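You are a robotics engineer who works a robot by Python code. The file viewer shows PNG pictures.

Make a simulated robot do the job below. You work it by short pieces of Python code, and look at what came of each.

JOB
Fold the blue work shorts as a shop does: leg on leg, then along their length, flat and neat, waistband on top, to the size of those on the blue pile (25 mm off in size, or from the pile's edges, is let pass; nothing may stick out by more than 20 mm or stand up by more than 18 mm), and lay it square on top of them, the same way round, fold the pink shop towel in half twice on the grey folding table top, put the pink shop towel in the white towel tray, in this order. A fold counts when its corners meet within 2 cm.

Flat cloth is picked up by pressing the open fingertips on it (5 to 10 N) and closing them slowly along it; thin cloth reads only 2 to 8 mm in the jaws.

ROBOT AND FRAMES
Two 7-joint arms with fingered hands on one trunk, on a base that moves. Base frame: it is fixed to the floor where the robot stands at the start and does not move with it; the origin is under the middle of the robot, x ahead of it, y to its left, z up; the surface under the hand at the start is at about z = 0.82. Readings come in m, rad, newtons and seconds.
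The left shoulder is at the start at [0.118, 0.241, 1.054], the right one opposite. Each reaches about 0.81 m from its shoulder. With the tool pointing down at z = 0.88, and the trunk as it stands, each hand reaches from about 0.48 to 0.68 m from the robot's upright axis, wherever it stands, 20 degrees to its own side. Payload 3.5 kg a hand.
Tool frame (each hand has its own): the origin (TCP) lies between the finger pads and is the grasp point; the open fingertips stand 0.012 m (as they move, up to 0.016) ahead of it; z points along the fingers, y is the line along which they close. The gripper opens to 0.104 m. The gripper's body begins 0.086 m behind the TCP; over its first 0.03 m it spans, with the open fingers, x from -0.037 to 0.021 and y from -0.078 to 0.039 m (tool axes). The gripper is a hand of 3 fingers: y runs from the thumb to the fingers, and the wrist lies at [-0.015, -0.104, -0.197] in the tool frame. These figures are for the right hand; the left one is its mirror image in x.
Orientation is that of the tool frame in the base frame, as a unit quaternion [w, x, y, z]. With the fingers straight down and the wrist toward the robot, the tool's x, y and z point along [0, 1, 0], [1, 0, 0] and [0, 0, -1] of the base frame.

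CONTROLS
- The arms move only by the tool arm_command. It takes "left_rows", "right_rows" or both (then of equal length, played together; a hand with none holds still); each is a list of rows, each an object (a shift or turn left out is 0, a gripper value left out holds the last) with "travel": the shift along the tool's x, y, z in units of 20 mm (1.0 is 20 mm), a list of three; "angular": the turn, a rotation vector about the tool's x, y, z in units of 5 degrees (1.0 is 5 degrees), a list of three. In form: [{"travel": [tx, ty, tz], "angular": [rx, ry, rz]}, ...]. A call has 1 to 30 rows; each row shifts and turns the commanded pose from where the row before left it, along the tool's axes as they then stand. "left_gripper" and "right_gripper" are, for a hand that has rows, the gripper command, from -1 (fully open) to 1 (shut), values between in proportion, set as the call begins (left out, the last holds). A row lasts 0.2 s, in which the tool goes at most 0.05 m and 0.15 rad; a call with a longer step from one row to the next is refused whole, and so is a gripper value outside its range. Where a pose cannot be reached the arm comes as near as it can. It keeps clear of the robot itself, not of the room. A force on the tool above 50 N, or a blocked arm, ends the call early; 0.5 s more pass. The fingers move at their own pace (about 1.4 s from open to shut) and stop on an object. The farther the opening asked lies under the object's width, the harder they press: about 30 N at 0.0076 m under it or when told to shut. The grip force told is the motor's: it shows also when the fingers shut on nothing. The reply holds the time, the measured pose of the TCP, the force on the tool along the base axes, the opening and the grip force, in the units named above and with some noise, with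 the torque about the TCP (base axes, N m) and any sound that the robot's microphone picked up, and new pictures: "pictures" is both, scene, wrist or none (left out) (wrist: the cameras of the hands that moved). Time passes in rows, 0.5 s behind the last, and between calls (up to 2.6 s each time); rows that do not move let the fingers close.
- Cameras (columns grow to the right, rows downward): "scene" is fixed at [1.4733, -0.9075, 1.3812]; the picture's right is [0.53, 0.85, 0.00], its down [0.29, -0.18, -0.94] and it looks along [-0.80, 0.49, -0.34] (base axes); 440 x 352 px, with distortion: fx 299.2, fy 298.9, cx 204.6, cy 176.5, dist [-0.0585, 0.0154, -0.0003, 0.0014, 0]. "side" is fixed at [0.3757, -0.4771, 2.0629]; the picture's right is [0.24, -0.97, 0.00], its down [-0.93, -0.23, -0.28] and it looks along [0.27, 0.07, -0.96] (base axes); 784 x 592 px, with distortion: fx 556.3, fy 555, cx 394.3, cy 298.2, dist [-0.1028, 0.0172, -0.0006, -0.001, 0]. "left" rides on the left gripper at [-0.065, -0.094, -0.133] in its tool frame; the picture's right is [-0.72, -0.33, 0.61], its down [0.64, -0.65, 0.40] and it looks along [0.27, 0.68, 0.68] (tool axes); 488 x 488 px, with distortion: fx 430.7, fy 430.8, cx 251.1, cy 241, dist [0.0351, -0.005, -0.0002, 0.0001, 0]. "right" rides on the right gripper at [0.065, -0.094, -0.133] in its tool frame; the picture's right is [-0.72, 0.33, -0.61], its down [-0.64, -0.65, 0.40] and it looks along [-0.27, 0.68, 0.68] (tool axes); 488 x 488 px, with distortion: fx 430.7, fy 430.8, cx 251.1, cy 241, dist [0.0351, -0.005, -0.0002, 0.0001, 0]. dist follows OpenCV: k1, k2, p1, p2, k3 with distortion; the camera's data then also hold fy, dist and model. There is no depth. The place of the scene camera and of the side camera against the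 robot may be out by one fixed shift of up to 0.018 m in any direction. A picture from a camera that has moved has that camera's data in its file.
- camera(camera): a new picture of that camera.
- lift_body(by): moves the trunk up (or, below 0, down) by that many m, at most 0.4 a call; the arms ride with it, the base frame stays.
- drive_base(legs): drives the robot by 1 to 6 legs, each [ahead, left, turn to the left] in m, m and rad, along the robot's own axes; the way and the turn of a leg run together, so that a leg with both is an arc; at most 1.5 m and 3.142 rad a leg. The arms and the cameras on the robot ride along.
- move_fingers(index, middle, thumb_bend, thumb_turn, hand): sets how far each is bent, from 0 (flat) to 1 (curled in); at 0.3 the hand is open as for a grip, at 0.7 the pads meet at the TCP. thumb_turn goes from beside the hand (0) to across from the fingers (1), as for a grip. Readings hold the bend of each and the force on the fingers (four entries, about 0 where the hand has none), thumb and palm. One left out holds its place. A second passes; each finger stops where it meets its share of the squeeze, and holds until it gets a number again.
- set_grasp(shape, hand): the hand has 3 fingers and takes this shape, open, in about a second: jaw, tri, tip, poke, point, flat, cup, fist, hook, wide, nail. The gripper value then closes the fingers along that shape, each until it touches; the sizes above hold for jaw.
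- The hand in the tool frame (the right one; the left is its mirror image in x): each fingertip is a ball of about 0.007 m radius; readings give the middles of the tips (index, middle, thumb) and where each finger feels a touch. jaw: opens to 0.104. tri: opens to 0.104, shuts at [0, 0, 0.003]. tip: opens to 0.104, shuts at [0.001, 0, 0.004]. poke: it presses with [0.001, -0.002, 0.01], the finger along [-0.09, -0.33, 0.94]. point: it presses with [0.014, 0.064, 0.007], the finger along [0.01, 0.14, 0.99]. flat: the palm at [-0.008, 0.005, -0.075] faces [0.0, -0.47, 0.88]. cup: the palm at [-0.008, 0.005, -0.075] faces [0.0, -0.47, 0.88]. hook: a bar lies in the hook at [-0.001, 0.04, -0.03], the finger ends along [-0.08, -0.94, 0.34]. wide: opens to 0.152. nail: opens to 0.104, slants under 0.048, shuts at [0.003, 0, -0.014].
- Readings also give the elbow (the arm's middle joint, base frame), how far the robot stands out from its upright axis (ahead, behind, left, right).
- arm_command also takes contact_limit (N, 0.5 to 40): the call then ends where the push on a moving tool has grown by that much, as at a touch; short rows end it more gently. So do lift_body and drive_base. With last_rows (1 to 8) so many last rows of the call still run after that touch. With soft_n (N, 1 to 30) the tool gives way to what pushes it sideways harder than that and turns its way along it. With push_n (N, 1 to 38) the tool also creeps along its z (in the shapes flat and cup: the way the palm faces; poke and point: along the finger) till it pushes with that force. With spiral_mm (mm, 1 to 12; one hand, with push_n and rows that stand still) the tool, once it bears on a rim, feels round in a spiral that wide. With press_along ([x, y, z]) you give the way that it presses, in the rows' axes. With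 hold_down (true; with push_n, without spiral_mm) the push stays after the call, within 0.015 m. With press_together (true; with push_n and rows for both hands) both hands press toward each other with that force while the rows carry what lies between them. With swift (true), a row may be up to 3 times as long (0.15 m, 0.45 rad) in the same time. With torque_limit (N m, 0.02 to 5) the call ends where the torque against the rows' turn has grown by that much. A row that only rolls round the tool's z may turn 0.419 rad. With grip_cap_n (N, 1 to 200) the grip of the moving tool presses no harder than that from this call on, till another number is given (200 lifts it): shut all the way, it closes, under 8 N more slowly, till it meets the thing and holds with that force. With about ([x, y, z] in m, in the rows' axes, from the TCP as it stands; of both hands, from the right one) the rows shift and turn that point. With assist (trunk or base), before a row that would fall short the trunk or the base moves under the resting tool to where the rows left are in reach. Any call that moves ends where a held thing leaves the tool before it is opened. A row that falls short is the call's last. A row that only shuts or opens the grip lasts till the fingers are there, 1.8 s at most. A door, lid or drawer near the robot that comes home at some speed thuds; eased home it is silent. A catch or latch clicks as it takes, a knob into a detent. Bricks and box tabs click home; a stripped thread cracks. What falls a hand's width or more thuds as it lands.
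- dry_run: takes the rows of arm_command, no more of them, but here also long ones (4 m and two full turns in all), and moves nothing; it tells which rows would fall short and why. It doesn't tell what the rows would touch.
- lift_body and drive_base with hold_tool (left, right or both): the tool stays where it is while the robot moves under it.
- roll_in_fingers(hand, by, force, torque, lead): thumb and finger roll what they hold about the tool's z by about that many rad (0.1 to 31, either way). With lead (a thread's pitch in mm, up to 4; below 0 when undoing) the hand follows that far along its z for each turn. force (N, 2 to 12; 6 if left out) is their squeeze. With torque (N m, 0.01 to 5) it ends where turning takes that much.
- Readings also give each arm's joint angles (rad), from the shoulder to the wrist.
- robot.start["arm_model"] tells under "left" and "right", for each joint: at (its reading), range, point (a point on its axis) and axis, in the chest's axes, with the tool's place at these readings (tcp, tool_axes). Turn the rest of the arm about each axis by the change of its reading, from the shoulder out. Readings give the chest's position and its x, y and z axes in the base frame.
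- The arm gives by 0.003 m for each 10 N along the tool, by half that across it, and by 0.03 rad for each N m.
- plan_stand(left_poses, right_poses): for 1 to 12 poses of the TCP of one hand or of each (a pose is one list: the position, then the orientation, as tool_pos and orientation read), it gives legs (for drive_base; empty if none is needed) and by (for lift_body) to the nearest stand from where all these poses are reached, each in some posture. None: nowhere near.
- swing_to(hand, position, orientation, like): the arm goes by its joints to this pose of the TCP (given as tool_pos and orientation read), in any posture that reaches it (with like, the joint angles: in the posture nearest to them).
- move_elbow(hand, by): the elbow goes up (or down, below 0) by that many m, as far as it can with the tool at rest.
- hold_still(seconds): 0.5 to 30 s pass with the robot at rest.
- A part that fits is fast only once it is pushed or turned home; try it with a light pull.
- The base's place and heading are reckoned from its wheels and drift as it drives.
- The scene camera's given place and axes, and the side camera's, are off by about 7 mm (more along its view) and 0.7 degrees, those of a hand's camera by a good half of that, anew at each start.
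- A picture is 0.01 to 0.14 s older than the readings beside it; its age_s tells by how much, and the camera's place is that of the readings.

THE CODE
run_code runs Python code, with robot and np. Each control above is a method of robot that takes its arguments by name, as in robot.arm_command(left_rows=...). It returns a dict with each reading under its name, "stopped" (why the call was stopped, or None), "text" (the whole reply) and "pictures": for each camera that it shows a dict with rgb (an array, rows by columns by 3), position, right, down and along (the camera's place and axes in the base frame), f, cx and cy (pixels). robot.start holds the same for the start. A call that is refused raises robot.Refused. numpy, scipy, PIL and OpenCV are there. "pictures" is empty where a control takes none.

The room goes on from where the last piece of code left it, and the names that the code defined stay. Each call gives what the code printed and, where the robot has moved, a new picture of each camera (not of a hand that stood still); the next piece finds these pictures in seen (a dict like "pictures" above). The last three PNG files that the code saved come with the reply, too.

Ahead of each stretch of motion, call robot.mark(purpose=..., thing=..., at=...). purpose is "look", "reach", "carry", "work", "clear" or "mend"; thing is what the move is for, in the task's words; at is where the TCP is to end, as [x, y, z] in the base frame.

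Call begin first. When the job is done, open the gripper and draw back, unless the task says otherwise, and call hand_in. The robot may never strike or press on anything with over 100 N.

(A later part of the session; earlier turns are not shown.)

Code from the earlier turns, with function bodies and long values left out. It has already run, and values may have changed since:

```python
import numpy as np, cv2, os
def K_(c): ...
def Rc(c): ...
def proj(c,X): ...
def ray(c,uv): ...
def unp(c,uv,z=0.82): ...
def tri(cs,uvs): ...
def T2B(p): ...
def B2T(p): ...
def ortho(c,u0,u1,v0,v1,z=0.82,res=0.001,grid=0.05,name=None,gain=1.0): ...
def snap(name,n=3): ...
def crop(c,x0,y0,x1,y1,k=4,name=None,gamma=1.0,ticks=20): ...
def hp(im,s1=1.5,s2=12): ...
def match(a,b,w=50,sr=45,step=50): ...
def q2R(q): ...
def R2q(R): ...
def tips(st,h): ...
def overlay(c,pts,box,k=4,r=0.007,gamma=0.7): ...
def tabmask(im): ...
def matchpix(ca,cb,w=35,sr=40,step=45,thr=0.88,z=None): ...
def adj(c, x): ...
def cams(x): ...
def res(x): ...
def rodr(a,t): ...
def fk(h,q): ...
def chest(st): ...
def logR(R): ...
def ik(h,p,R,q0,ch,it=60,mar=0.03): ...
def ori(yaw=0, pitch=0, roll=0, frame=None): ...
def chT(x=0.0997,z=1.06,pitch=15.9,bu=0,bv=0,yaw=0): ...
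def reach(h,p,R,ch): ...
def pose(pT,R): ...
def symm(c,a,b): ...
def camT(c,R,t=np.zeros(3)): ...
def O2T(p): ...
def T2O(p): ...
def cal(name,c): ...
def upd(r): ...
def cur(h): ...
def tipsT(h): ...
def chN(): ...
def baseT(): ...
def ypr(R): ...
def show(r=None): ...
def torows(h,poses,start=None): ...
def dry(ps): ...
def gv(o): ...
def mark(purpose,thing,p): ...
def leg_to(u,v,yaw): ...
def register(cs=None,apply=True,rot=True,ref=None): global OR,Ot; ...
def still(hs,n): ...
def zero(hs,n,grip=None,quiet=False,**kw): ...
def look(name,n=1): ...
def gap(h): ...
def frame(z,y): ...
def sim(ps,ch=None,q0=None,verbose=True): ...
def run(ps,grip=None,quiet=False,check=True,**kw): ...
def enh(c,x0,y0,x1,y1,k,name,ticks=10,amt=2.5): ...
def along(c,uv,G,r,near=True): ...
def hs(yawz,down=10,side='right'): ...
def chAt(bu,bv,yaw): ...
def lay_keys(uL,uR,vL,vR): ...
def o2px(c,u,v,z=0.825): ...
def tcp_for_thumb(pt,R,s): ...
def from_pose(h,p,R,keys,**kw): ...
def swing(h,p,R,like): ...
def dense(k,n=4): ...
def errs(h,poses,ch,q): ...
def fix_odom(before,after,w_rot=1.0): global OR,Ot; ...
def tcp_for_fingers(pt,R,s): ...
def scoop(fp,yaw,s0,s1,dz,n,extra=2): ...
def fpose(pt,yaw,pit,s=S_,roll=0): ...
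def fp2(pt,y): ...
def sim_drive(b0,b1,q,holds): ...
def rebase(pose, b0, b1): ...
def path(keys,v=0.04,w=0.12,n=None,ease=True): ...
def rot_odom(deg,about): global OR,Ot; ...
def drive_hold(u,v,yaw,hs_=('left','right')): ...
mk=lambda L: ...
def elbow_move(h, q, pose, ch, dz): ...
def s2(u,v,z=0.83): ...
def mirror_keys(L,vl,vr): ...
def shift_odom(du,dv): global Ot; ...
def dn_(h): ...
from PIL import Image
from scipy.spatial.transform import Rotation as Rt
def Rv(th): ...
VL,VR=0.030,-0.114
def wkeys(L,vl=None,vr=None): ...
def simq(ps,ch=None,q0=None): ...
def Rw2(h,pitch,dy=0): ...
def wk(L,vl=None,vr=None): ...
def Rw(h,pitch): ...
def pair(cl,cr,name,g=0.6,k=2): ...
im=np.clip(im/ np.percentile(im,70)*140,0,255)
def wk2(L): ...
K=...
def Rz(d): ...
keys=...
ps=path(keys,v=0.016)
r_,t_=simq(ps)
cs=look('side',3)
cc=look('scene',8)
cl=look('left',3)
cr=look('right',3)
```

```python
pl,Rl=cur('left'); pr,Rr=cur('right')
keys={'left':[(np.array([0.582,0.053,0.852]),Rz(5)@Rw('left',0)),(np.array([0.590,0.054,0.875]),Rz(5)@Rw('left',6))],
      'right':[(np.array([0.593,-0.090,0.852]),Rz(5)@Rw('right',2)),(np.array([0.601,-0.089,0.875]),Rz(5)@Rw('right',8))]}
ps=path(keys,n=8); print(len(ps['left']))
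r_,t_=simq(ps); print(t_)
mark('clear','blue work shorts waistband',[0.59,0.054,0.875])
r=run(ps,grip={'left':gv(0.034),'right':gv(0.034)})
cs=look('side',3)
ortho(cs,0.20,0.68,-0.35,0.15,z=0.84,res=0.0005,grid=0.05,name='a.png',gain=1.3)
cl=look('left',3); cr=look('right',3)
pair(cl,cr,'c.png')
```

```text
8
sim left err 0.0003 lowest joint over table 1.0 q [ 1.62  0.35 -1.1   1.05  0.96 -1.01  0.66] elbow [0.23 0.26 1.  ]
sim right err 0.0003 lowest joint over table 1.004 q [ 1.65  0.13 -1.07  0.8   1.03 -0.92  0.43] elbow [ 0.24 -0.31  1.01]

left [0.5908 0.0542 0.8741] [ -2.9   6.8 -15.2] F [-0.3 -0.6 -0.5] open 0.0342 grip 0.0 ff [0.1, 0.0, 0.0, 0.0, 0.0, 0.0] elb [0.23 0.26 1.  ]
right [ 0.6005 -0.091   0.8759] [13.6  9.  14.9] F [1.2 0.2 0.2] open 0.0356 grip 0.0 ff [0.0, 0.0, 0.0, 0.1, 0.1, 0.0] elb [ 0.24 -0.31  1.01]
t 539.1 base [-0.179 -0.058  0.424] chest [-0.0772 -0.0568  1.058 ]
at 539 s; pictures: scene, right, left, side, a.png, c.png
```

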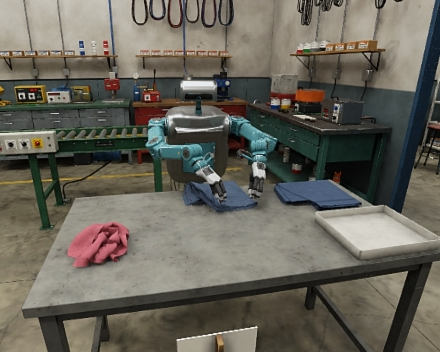

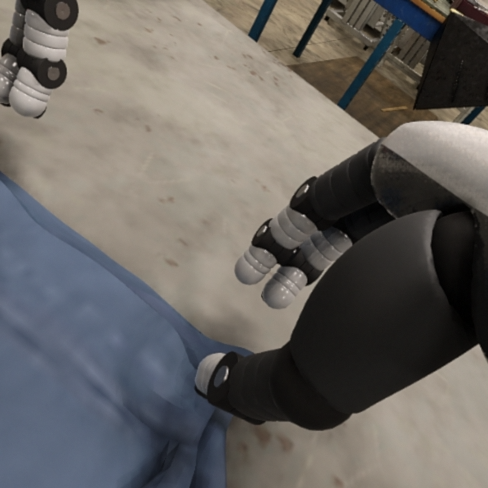

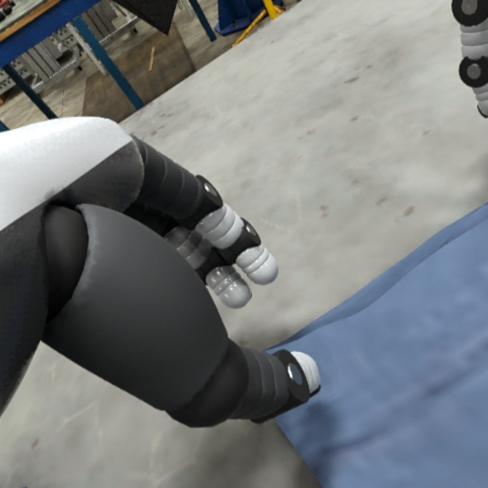

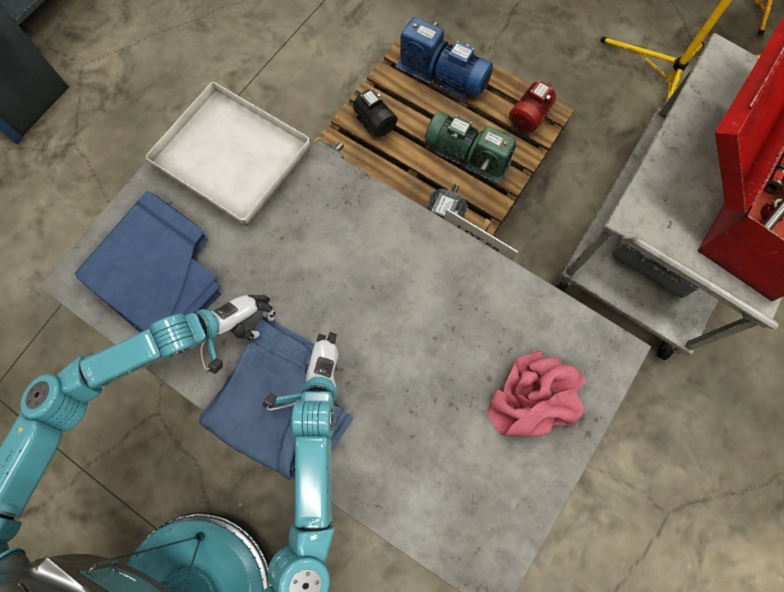

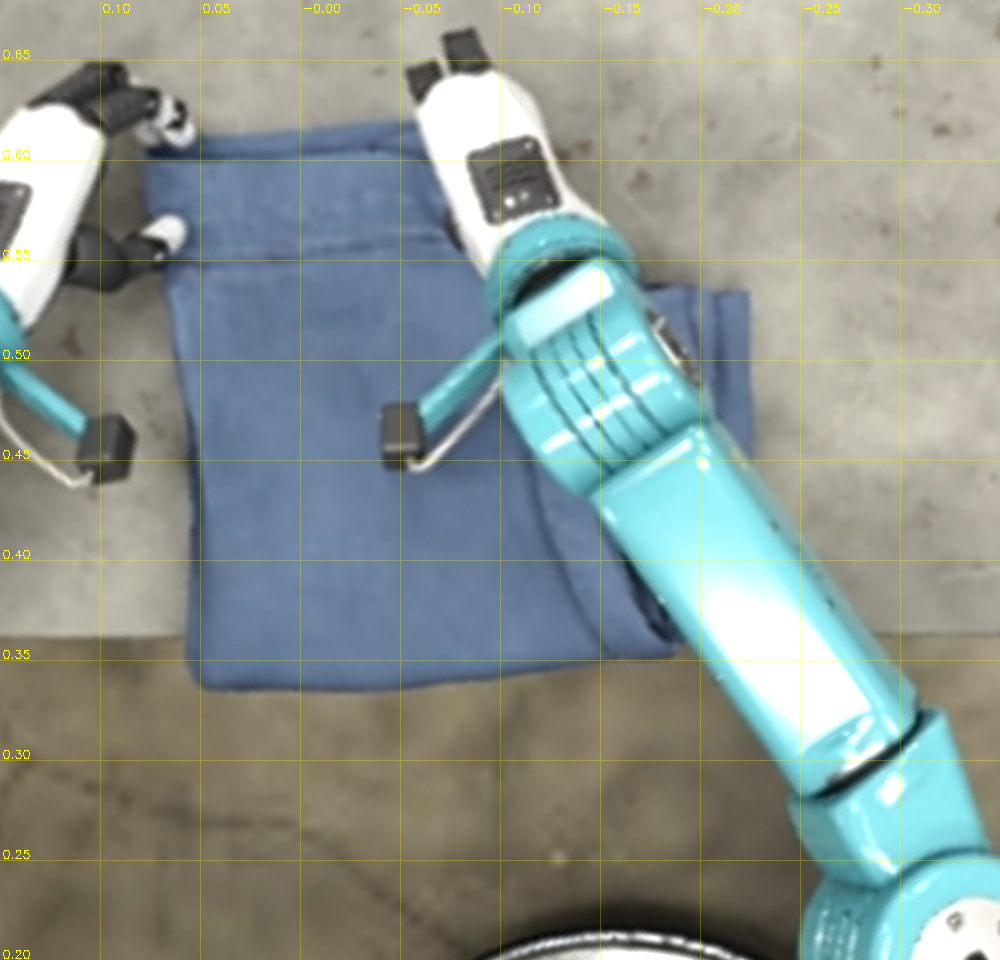

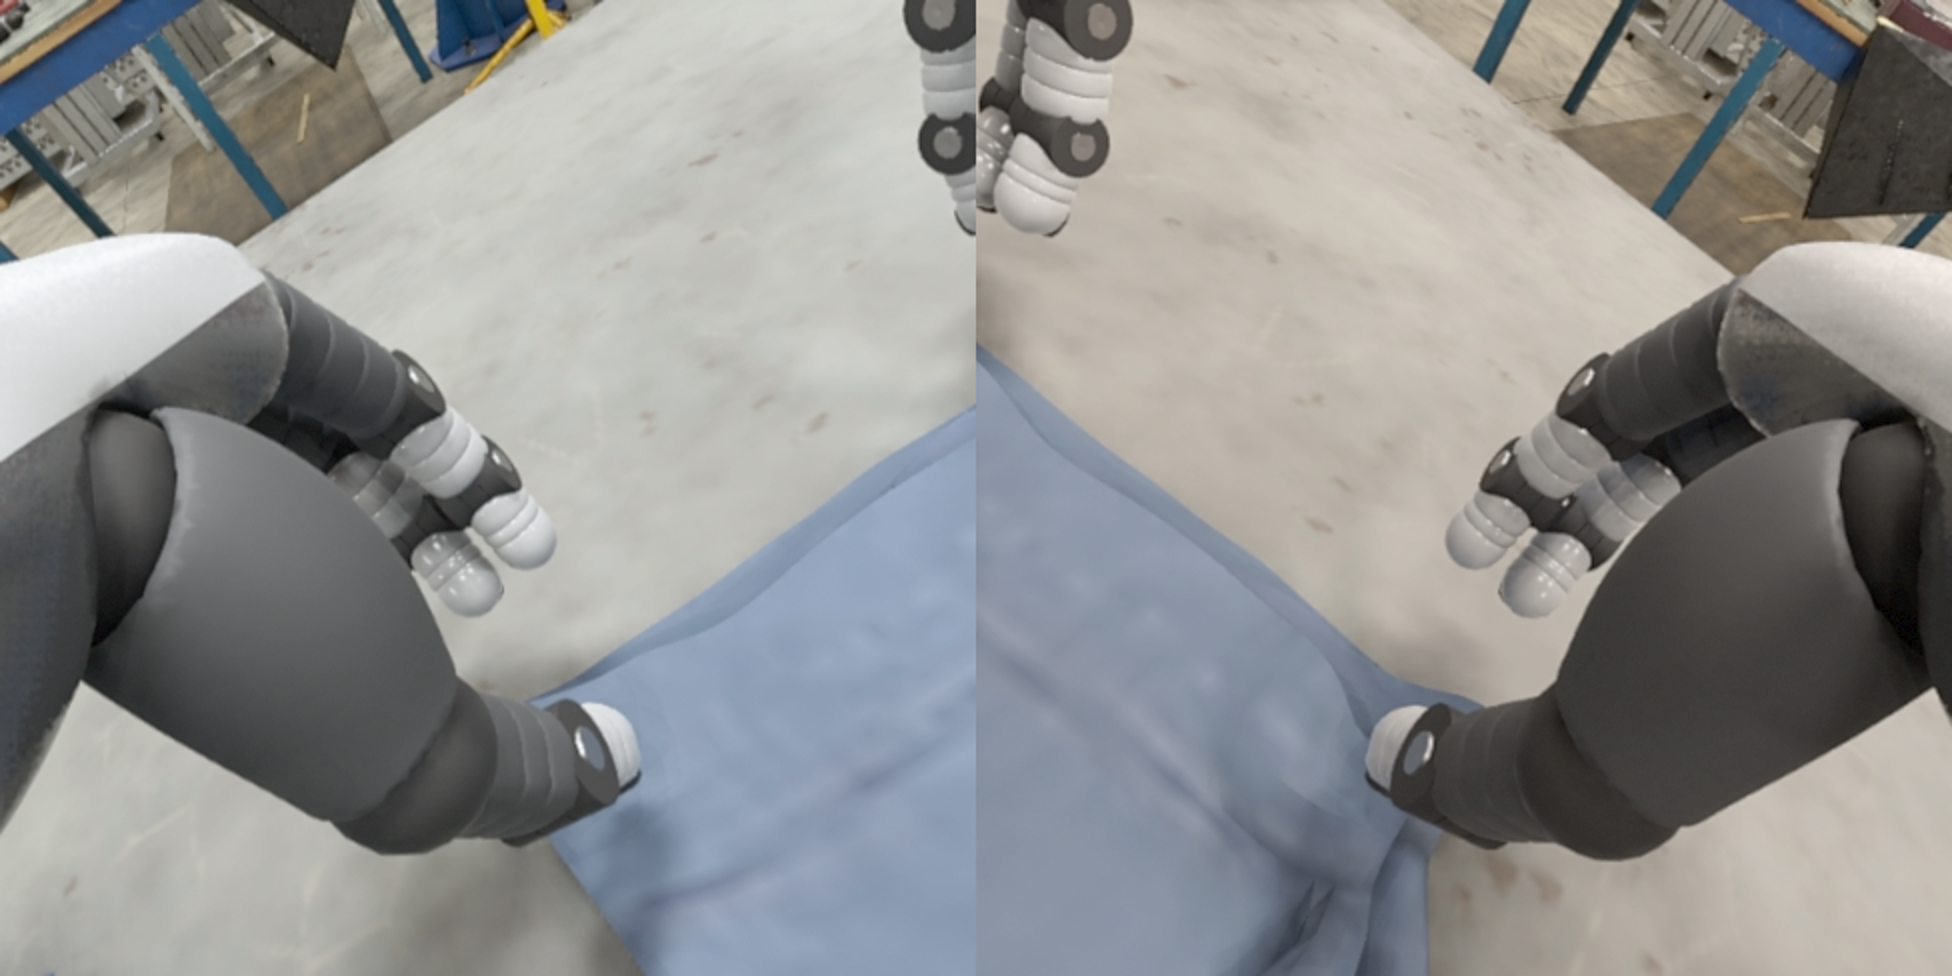

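```python
keys={'left':[(np.array([0.56,0.056,0.905]),ori(-8,10,-10)),(np.array([0.43,0.05,0.925]),ori(-18,22,-3)),fpose(np.array([0.392,0.036,0.905]),-22,34)],
      'right':[(np.array([0.57,-0.10,0.905]),ori(15,12,10)),(np.array([0.43,-0.17,0.925]),ori(22,22,3)),fpose(np.array([0.385,-0.195,0.905]),25,34)]}
ps=path(keys,v=0.035); print(len(ps['left']))
r_,t_=simq(ps); print(t_)
for h in ps:
    print(h,[tuple((p+R@np.array([0,-0.06,0.002]))[[0,2]].round(3)) for p,R in ps[h]])
```

```text
11
sim left err 0.0001 lowest joint over table 1.017 q [ 1.24  0.95 -1.24  2.49  0.09 -1.16  1.23] elbow [0.11 0.41 0.95]
sim right err 0.0026 lowest joint over table 1.016 q [ 1.13  1.21 -1.13  2.5   0.15 -0.87  1.21] elbow [ 0.05 -0.57  0.98]

left [(np.float64(0.521), np.float64(0.878)), (np.float64(0.499), np.float64(0.893)), (np.float64(0.475), np.float64(0.898)), (np.float64(0.45), np.float64(0.901)), (np.float64(0.424), np.float64(0.902)), (np.float64(0.399), np.float64(0.902)), (np.float64(0.375), np.float64(0.9)), (np.float64(0.352), np.float64(0.891)), (np.float64(0.33), np.float64(0.874)), (np.float64(0.309), np.float64(0.852)), (np.float64(0.299), np.float64(0.84))]
right [(np.float64(0.533), np.float64(0.876)), (np.float64(0.511), np.float64(0.891)), (np.float64(0.486), np.float64(0.896)), (np.float64(0.458), np.float64(0.9)), (np.float64(0.43), np.float64(0.902)), (np.float64(0.402), np.float64(0.902)), (np.float64(0.376), np.float64(0.9)), (np.float64(0.351), np.float64(0.891)), (np.float64(0.328), np.float64(0.874)), (np.float64(0.305), np.float64(0.852)), (np.float64(0.294), np.float64(0.84))]
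at 539 s; pictures: none, as the robot has not moved
```

```python
keys={'left':[(np.array([0.56,0.056,0.905]),ori(-8,10,-10)),(np.array([0.43,0.05,0.922]),ori(-18,18,-3)),fpose(np.array([0.395,0.036,0.897]),-22,28)],
      'right':[(np.array([0.57,-0.10,0.905]),ori(15,12,10)),(np.array([0.43,-0.17,0.922]),ori(22,18,3)),fpose(np.array([0.395,-0.195,0.897]),28,28)]}
ps=path(keys,v=0.035); print(len(ps['left']))
r_,t_=simq(ps); print(t_)
mark('reach','blue work shorts: the ends of the length fold',ps['left'][-1][0])
r=run(ps,grip={'left':-1,'right':-1})
cs=look('side',4); cc=look('scene',8)
ortho(cs,0.25,0.68,-0.30,0.15,z=0.84,res=0.0004,grid=0.05,name='a.png',gain=1.3)
crop(cc,172,160,262,220,14,'b.png',gamma=0.6,ticks=10)
cl=look('left',3); cr=look('right',3)
pair(cl,cr,'c.png')
```

```text
10
sim left err 0.0001 lowest joint over table 1.017 q [ 1.32  0.93 -1.24  2.46  0.27 -1.2   1.18] elbow [0.12 0.41 0.96]
sim right err 0.0002 lowest joint over table 1.017 q [ 1.22  1.2  -1.12  2.44  0.44 -0.85  1.02] elbow [ 0.06 -0.57  0.98]

left [0.3425 0.0566 0.8732] [-22.   28.5  -0. ] F [-0.2 -0.4 -0.9] open 0.0958 grip 0.1 ff [0.0, 0.0, 0.0, 0.1, 0.0, 0.1] elb [0.11 0.41 0.95]
right [ 0.3465 -0.2203  0.8717] [28.4 28.1 -0.3] F [0.2 0.3 0.2] open 0.0977 grip 0.0 ff [0.0, 0.1, 0.0, 0.1, 0.0, 0.0] elb [ 0.06 -0.57  0.98]
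t 541.6 base [-0.179 -0.058  0.424] chest [-0.0779 -0.0575  1.0584]
at 556 s; pictures: scene, right, left, side, a.png, b.png, c.png
```

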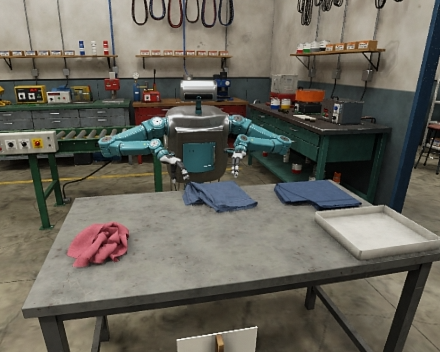

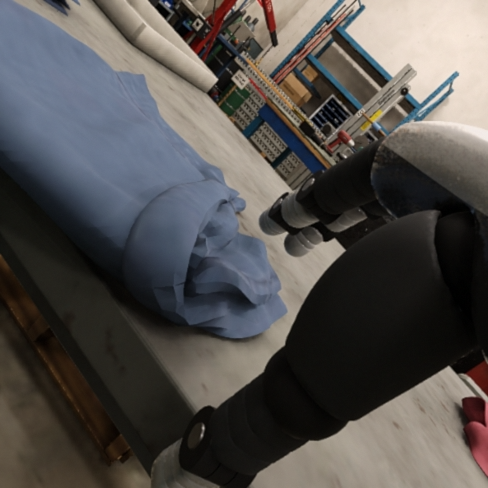

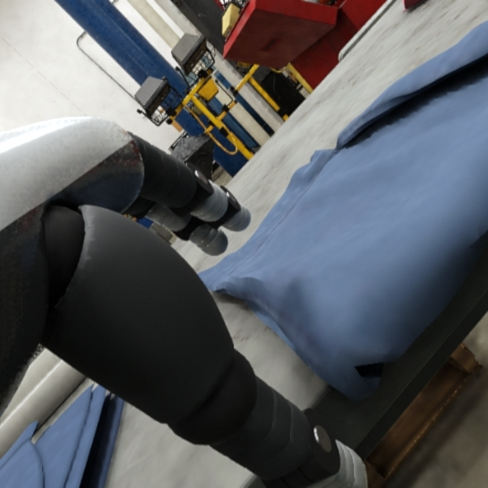

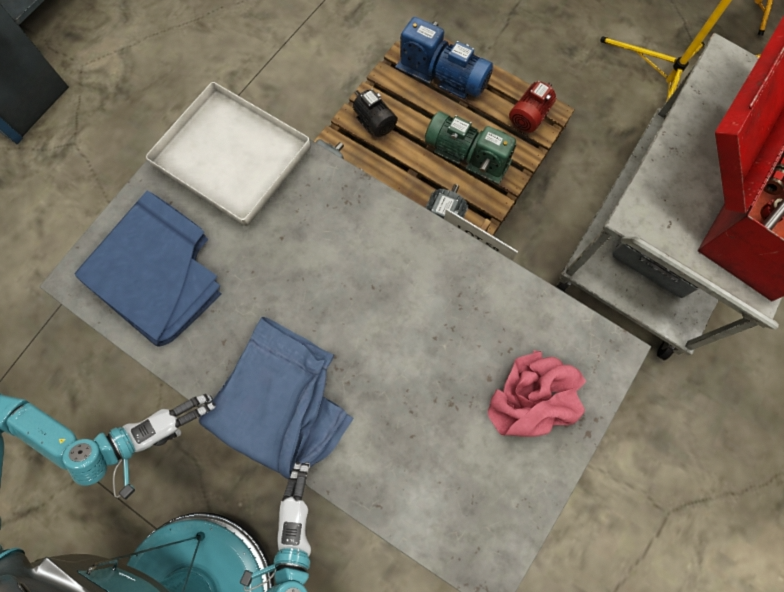

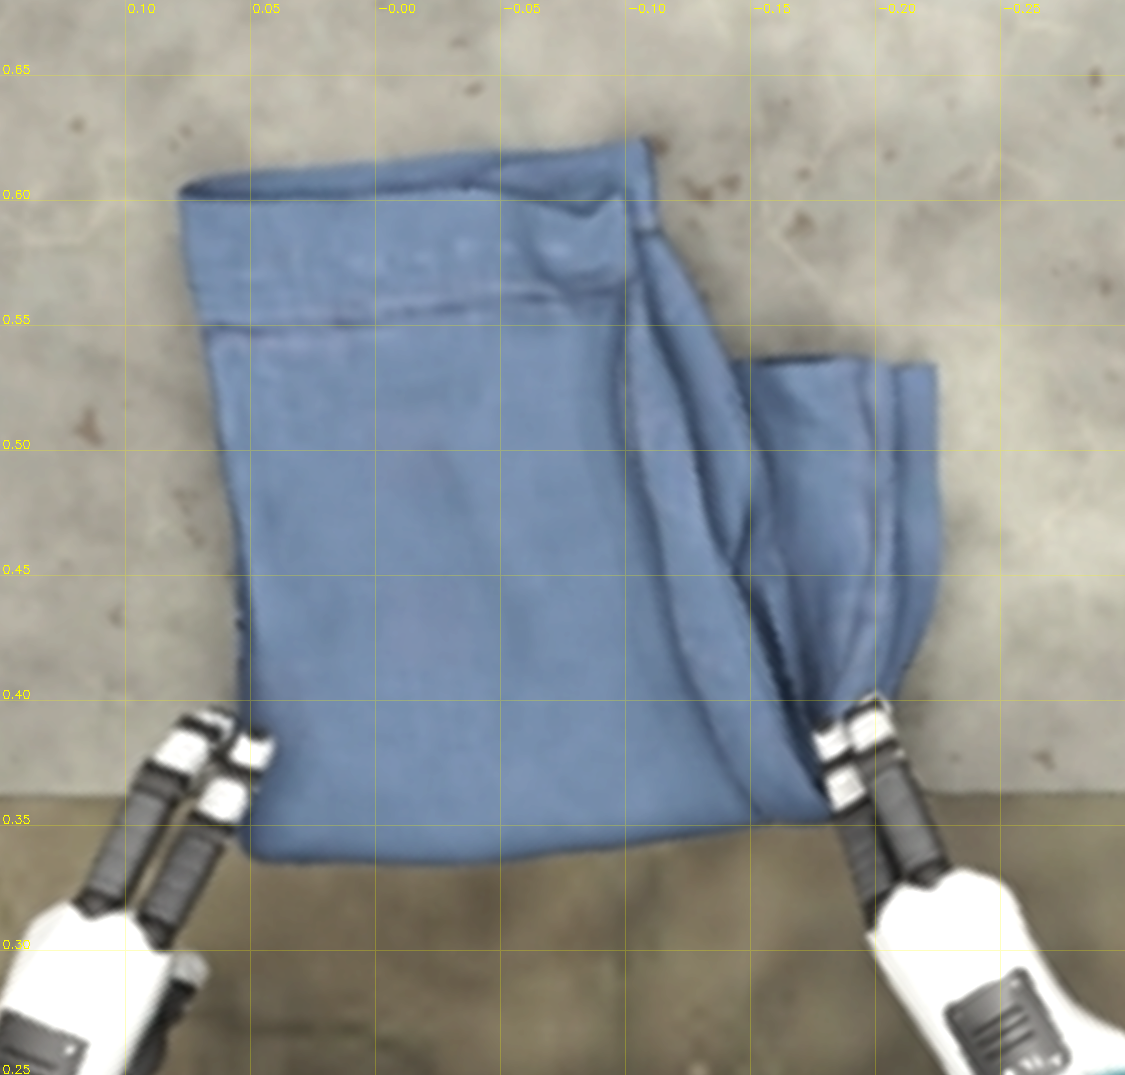

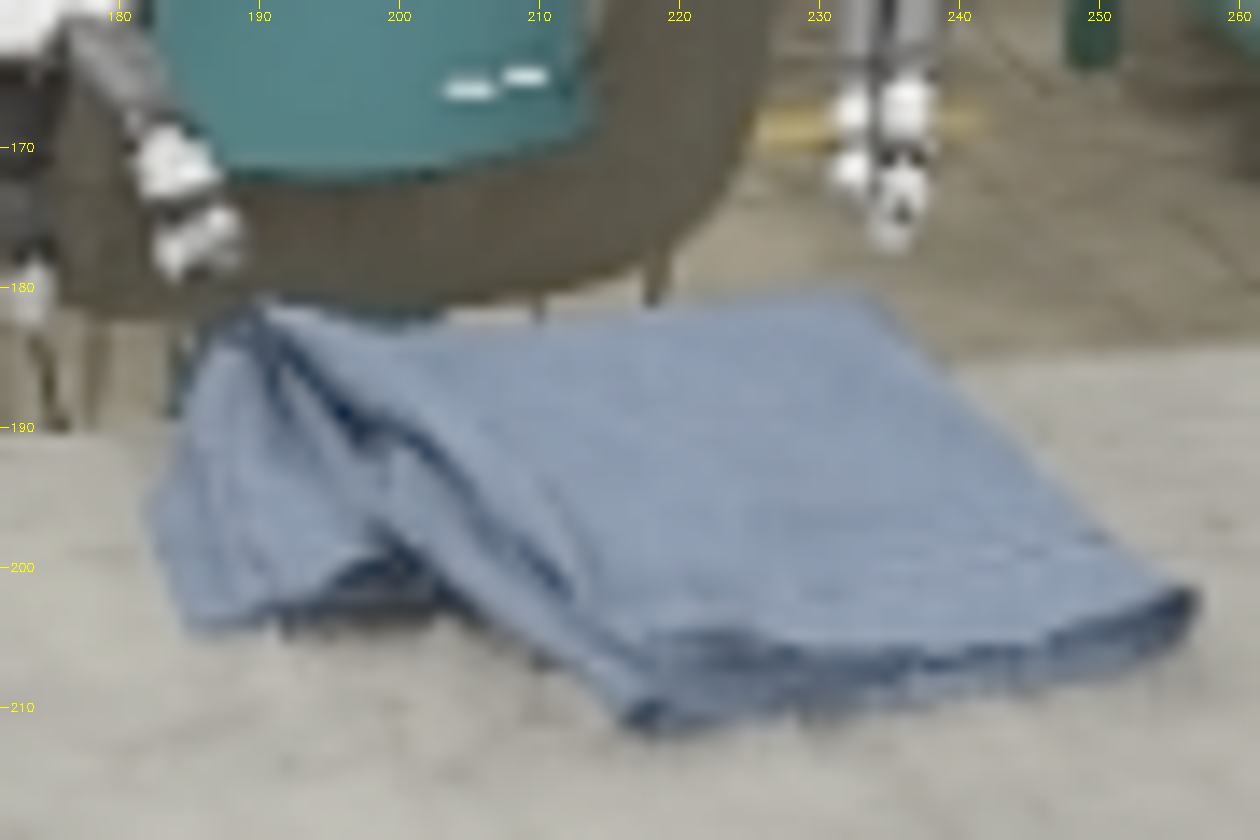

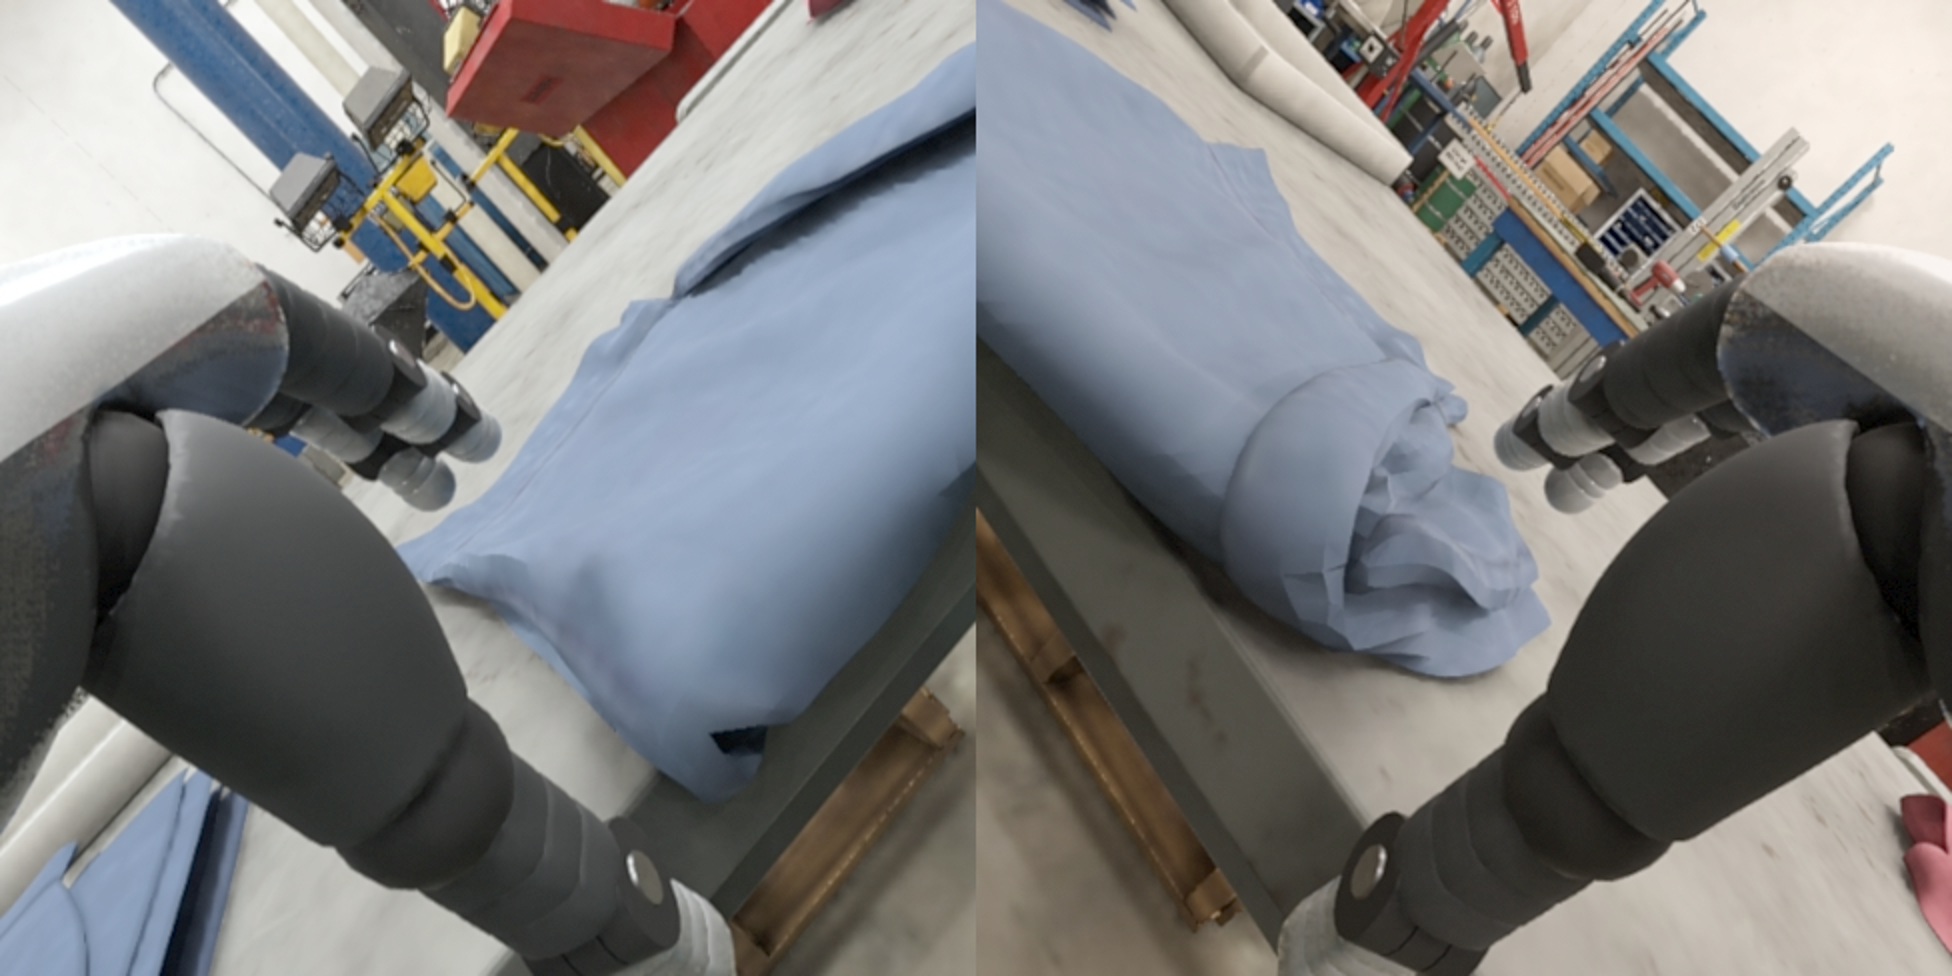

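```python
import cv2
def wall(c,u=None,v=None,a0=0,a1=0,z0=0.80,z1=0.90,res=0.0003,name=None,g=0.7):
    # picture re-projected on a vertical plane u=const (abscissa v, left to right falling) or v=const (abscissa u)
    zs=np.arange(z1,z0,-res); aa=np.arange(a0,a1,res*np.sign(a1-a0))
    A,Zz=np.meshgrid(aa,zs)
    P=np.stack([np.full_like(A,u),A,Zz],-1) if u is not None else np.stack([A,np.full_like(A,v),Zz],-1)
    uv=proj(c,P.reshape(-1,3)).reshape(A.shape+(2,)).astype(np.float32)
    im=cv2.remap(np.clip(c['rgb'],0,255).astype(np.float32),uv[...,0],uv[...,1],cv2.INTER_CUBIC)
    im=(np.clip(im/255,0,1)**g*255).astype(np.uint8).copy()
    for z in np.arange(np.ceil(z0*100)/100,z1,0.01):
        y=int((z1-z)/res); im[y:y+1,::4]=(255,255,0); cv2.putText(im,'%.2f'%z,(2,y-2),0,0.4,(255,255,0),1)
    for a in np.arange(np.ceil(min(a0,a1)*20)/20,max(a0,a1),0.05):
        xx=int(abs(a-a0)/res); im[::4,xx:xx+1]=(255,255,0); cv2.putText(im,'%.2f'%a,(xx+2,12),0,0.4,(255,255,0),1)
    if name: Image.fromarray(im).save(name)
    return im
print(O2T(cl['position']) ,cl['position'],cr['position'])
i1=wall(cr,u=0.375,a0=0.08,a1=-0.25,z0=0.79,z1=0.91); i2=wall(cl,u=0.365,a0=0.08,a1=-0.25,z0=0.79,z1=0.91); i3=wall(cc,u=0.37,a0=0.08,a1=-0.25,z0=0.79,z1=0.91)
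Image.fromarray(np.vstack([i1,i2,i3])).save('a.png')
i1=wall(cl,v=-0.12,a0=0.65,a1=0.3,z0=0.79,z1=0.91);i2=wall(cr,v=0.05,a0=0.65,a1=0.3,z0=0.79,z1=0.91)
Image.fromarray(np.vstack([i1,i2])).save('b.png')
crop(cr,100,150,300,350,6,'c.png',gamma=0.8)
```

```text
[0.1553 0.1204 0.9407] [0.1844 0.0538 0.9407] [ 0.1878 -0.2309  0.9391]
at 556 s; pictures: a.png, b.png, c.png
```

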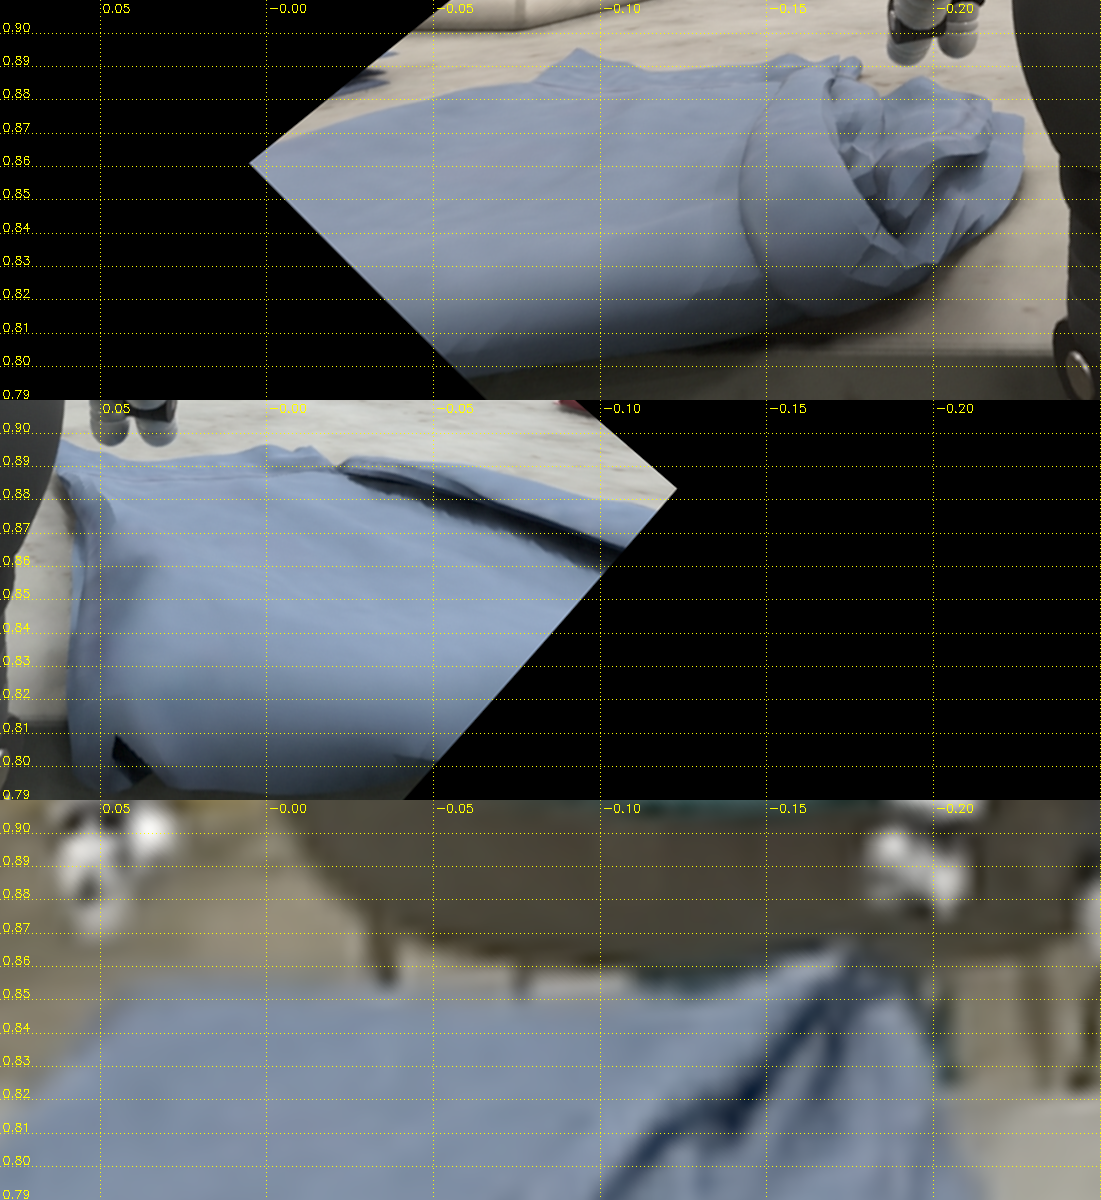

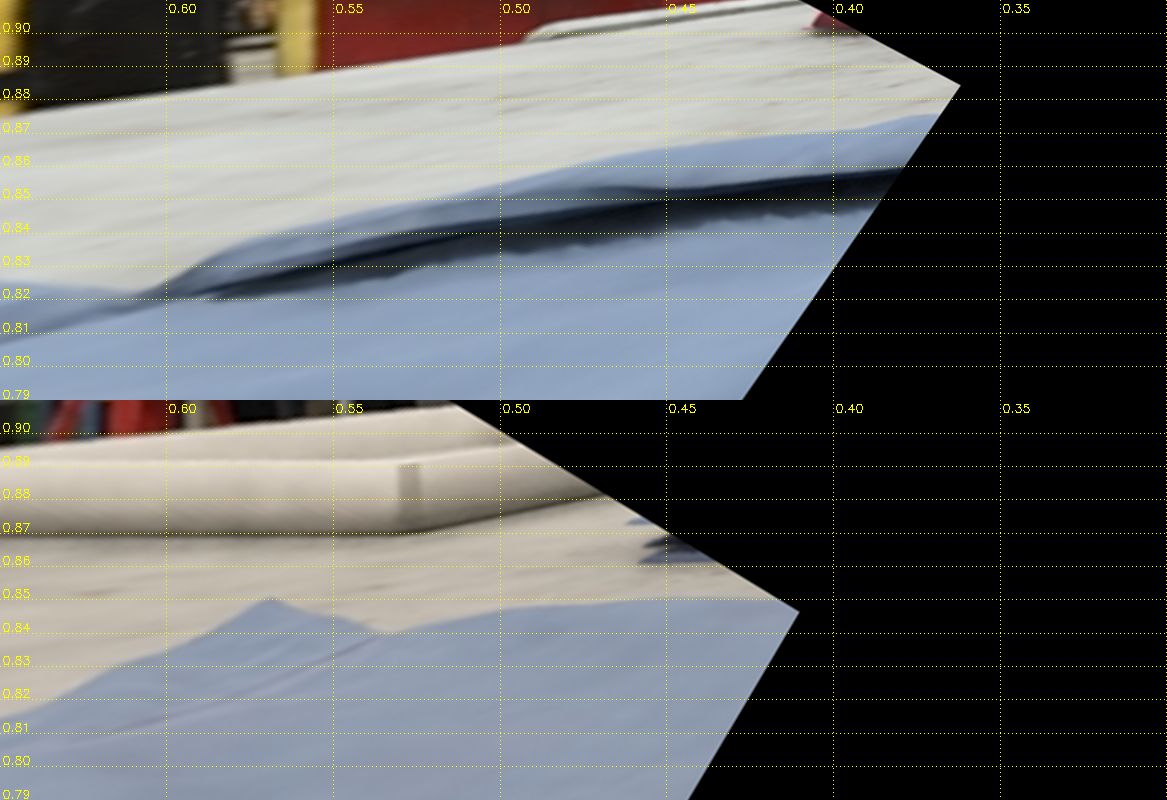

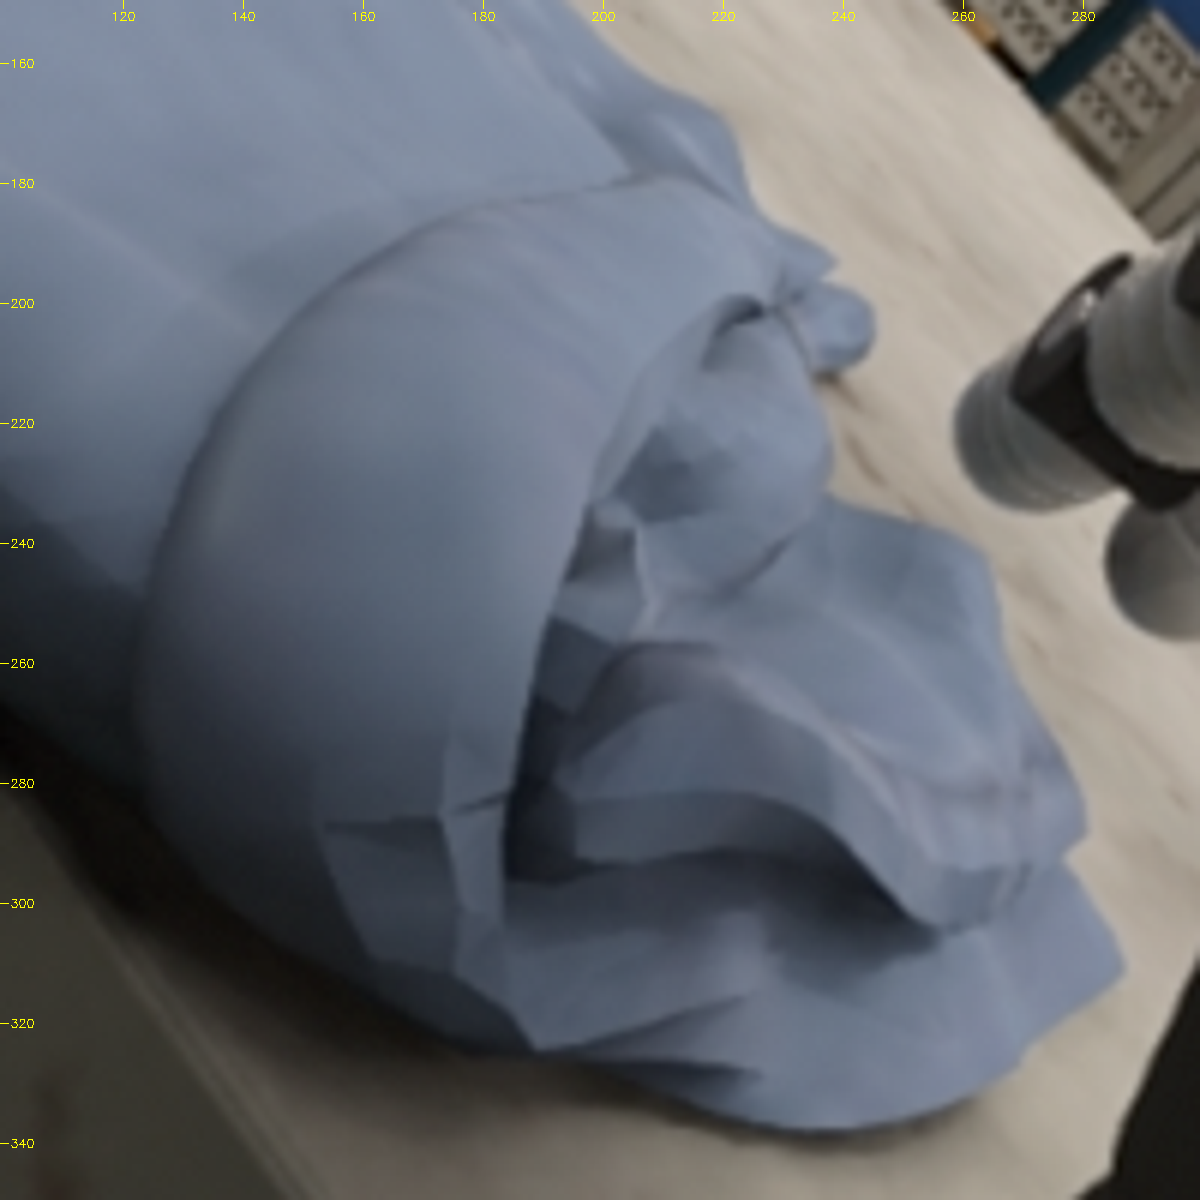

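```python
keys={'left':[fpose(np.array([0.395,0.028,0.87]),-22,30),fpose(np.array([0.395,0.026,0.839]),-22,32)],
      'right':[fpose(np.array([0.392,-0.135,0.888]),40,26),fpose(np.array([0.390,-0.108,0.853]),48,25)]}
ps=path(keys,v=0.02); print(len(ps['left']))
r_,t_=simq(ps); print(t_)
sw=from_pose('right',*ps['right'][-1],[fpose(np.array([0.388,-0.135,0.849]),48,25),fpose(np.array([0.388,-0.19,0.848]),48,25),fpose(np.array([0.390,-0.245,0.843]),48,25)],v=0.012)
print(type(sw))
r2,t_=simq(sw if isinstance(sw,dict) else {'right':sw},None,{'right':r_['right']}); print(t_)
mark('work','blue work shorts: hold the packet and smooth out the turned-over side seam',ps['right'][-1][0])
r=run(ps)
r=zero(['left'],5,push_n=6,press_along=dn_('left'),hold_down=True)
print(tipsT('left'),tipsT('right'))
cs=look('side',3)
ortho(cs,0.25,0.68,-0.30,0.15,z=0.845,res=0.0004,grid=0.05,name='a.png',gain=1.3)
cl=look('left',3); cr=look('right',3)
pair(cl,cr,'c.png')
```

```text
6
sim left err 0.0001 lowest joint over table 9 q [ 1.1   0.89 -1.31  2.37 -0.09 -1.08  1.26] elbow [0.1  0.4  0.91]
sim right err 0.0 lowest joint over table 9 q [ 1.32  1.   -1.27  2.2   0.74 -0.61  0.59] elbow [ 0.11 -0.54  0.97]

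<class 'dict'>
sim right err 0.0001 lowest joint over table 9 q [ 1.44  1.38 -1.46  2.08  1.7  -0.29 -0.38] elbow [ 0.02 -0.59  1.02]

left [0.3477 0.0453 0.8099] [-22.   31.7   0.1] F [-0.5  0.8  2.6] open 0.0958 grip 0.1 ff [0.0, 0.0, 0.0, 0.0, 0.0, 0.0] elb [0.1  0.4  0.92]
right [ 0.3536 -0.1483  0.8307] [47.6 25.1 -0.1] F [ 0.1 -0.7 -0.2] open 0.0977 grip 0.1 ff [0.0, 0.1, 0.0, 0.0, 0.0, 0.1] elb [ 0.1  -0.54  0.96]
t 558.9 base [-0.179 -0.058  0.424] chest [-0.0783 -0.0575  1.0587]
left [0.3482 0.0458 0.8076] [-22.   32.3   0.1] F [ 0.8 -0.5  6.9] open 0.0952 grip 0.1 ff [0.0, 0.0, 0.0, 0.0, 0.1, 0.0] elb [0.1  0.4  0.91]
right [ 0.3535 -0.1486  0.8309] [47.5 25.2  0.1] F [0.3 0.3 0.2] open 0.0977 grip 0.0 ff [0.0, 0.1, 0.0, 0.0, 0.1, 0.0] elb [ 0.1  -0.54  0.96]
t 560.8 base [-0.179 -0.058  0.424] chest [-0.0784 -0.0576  1.0587]
[[0.3893 0.0226 0.833 ]
 [0.4005 0.037  0.8359]
 [0.3023 0.0644 0.7749]] [[ 0.3849 -0.1055  0.8522]
 [ 0.3985 -0.1162  0.8526]
 [ 0.3181 -0.1877  0.8039]]
at 569 s; pictures: scene, right, left, side, a.png, c.png
```

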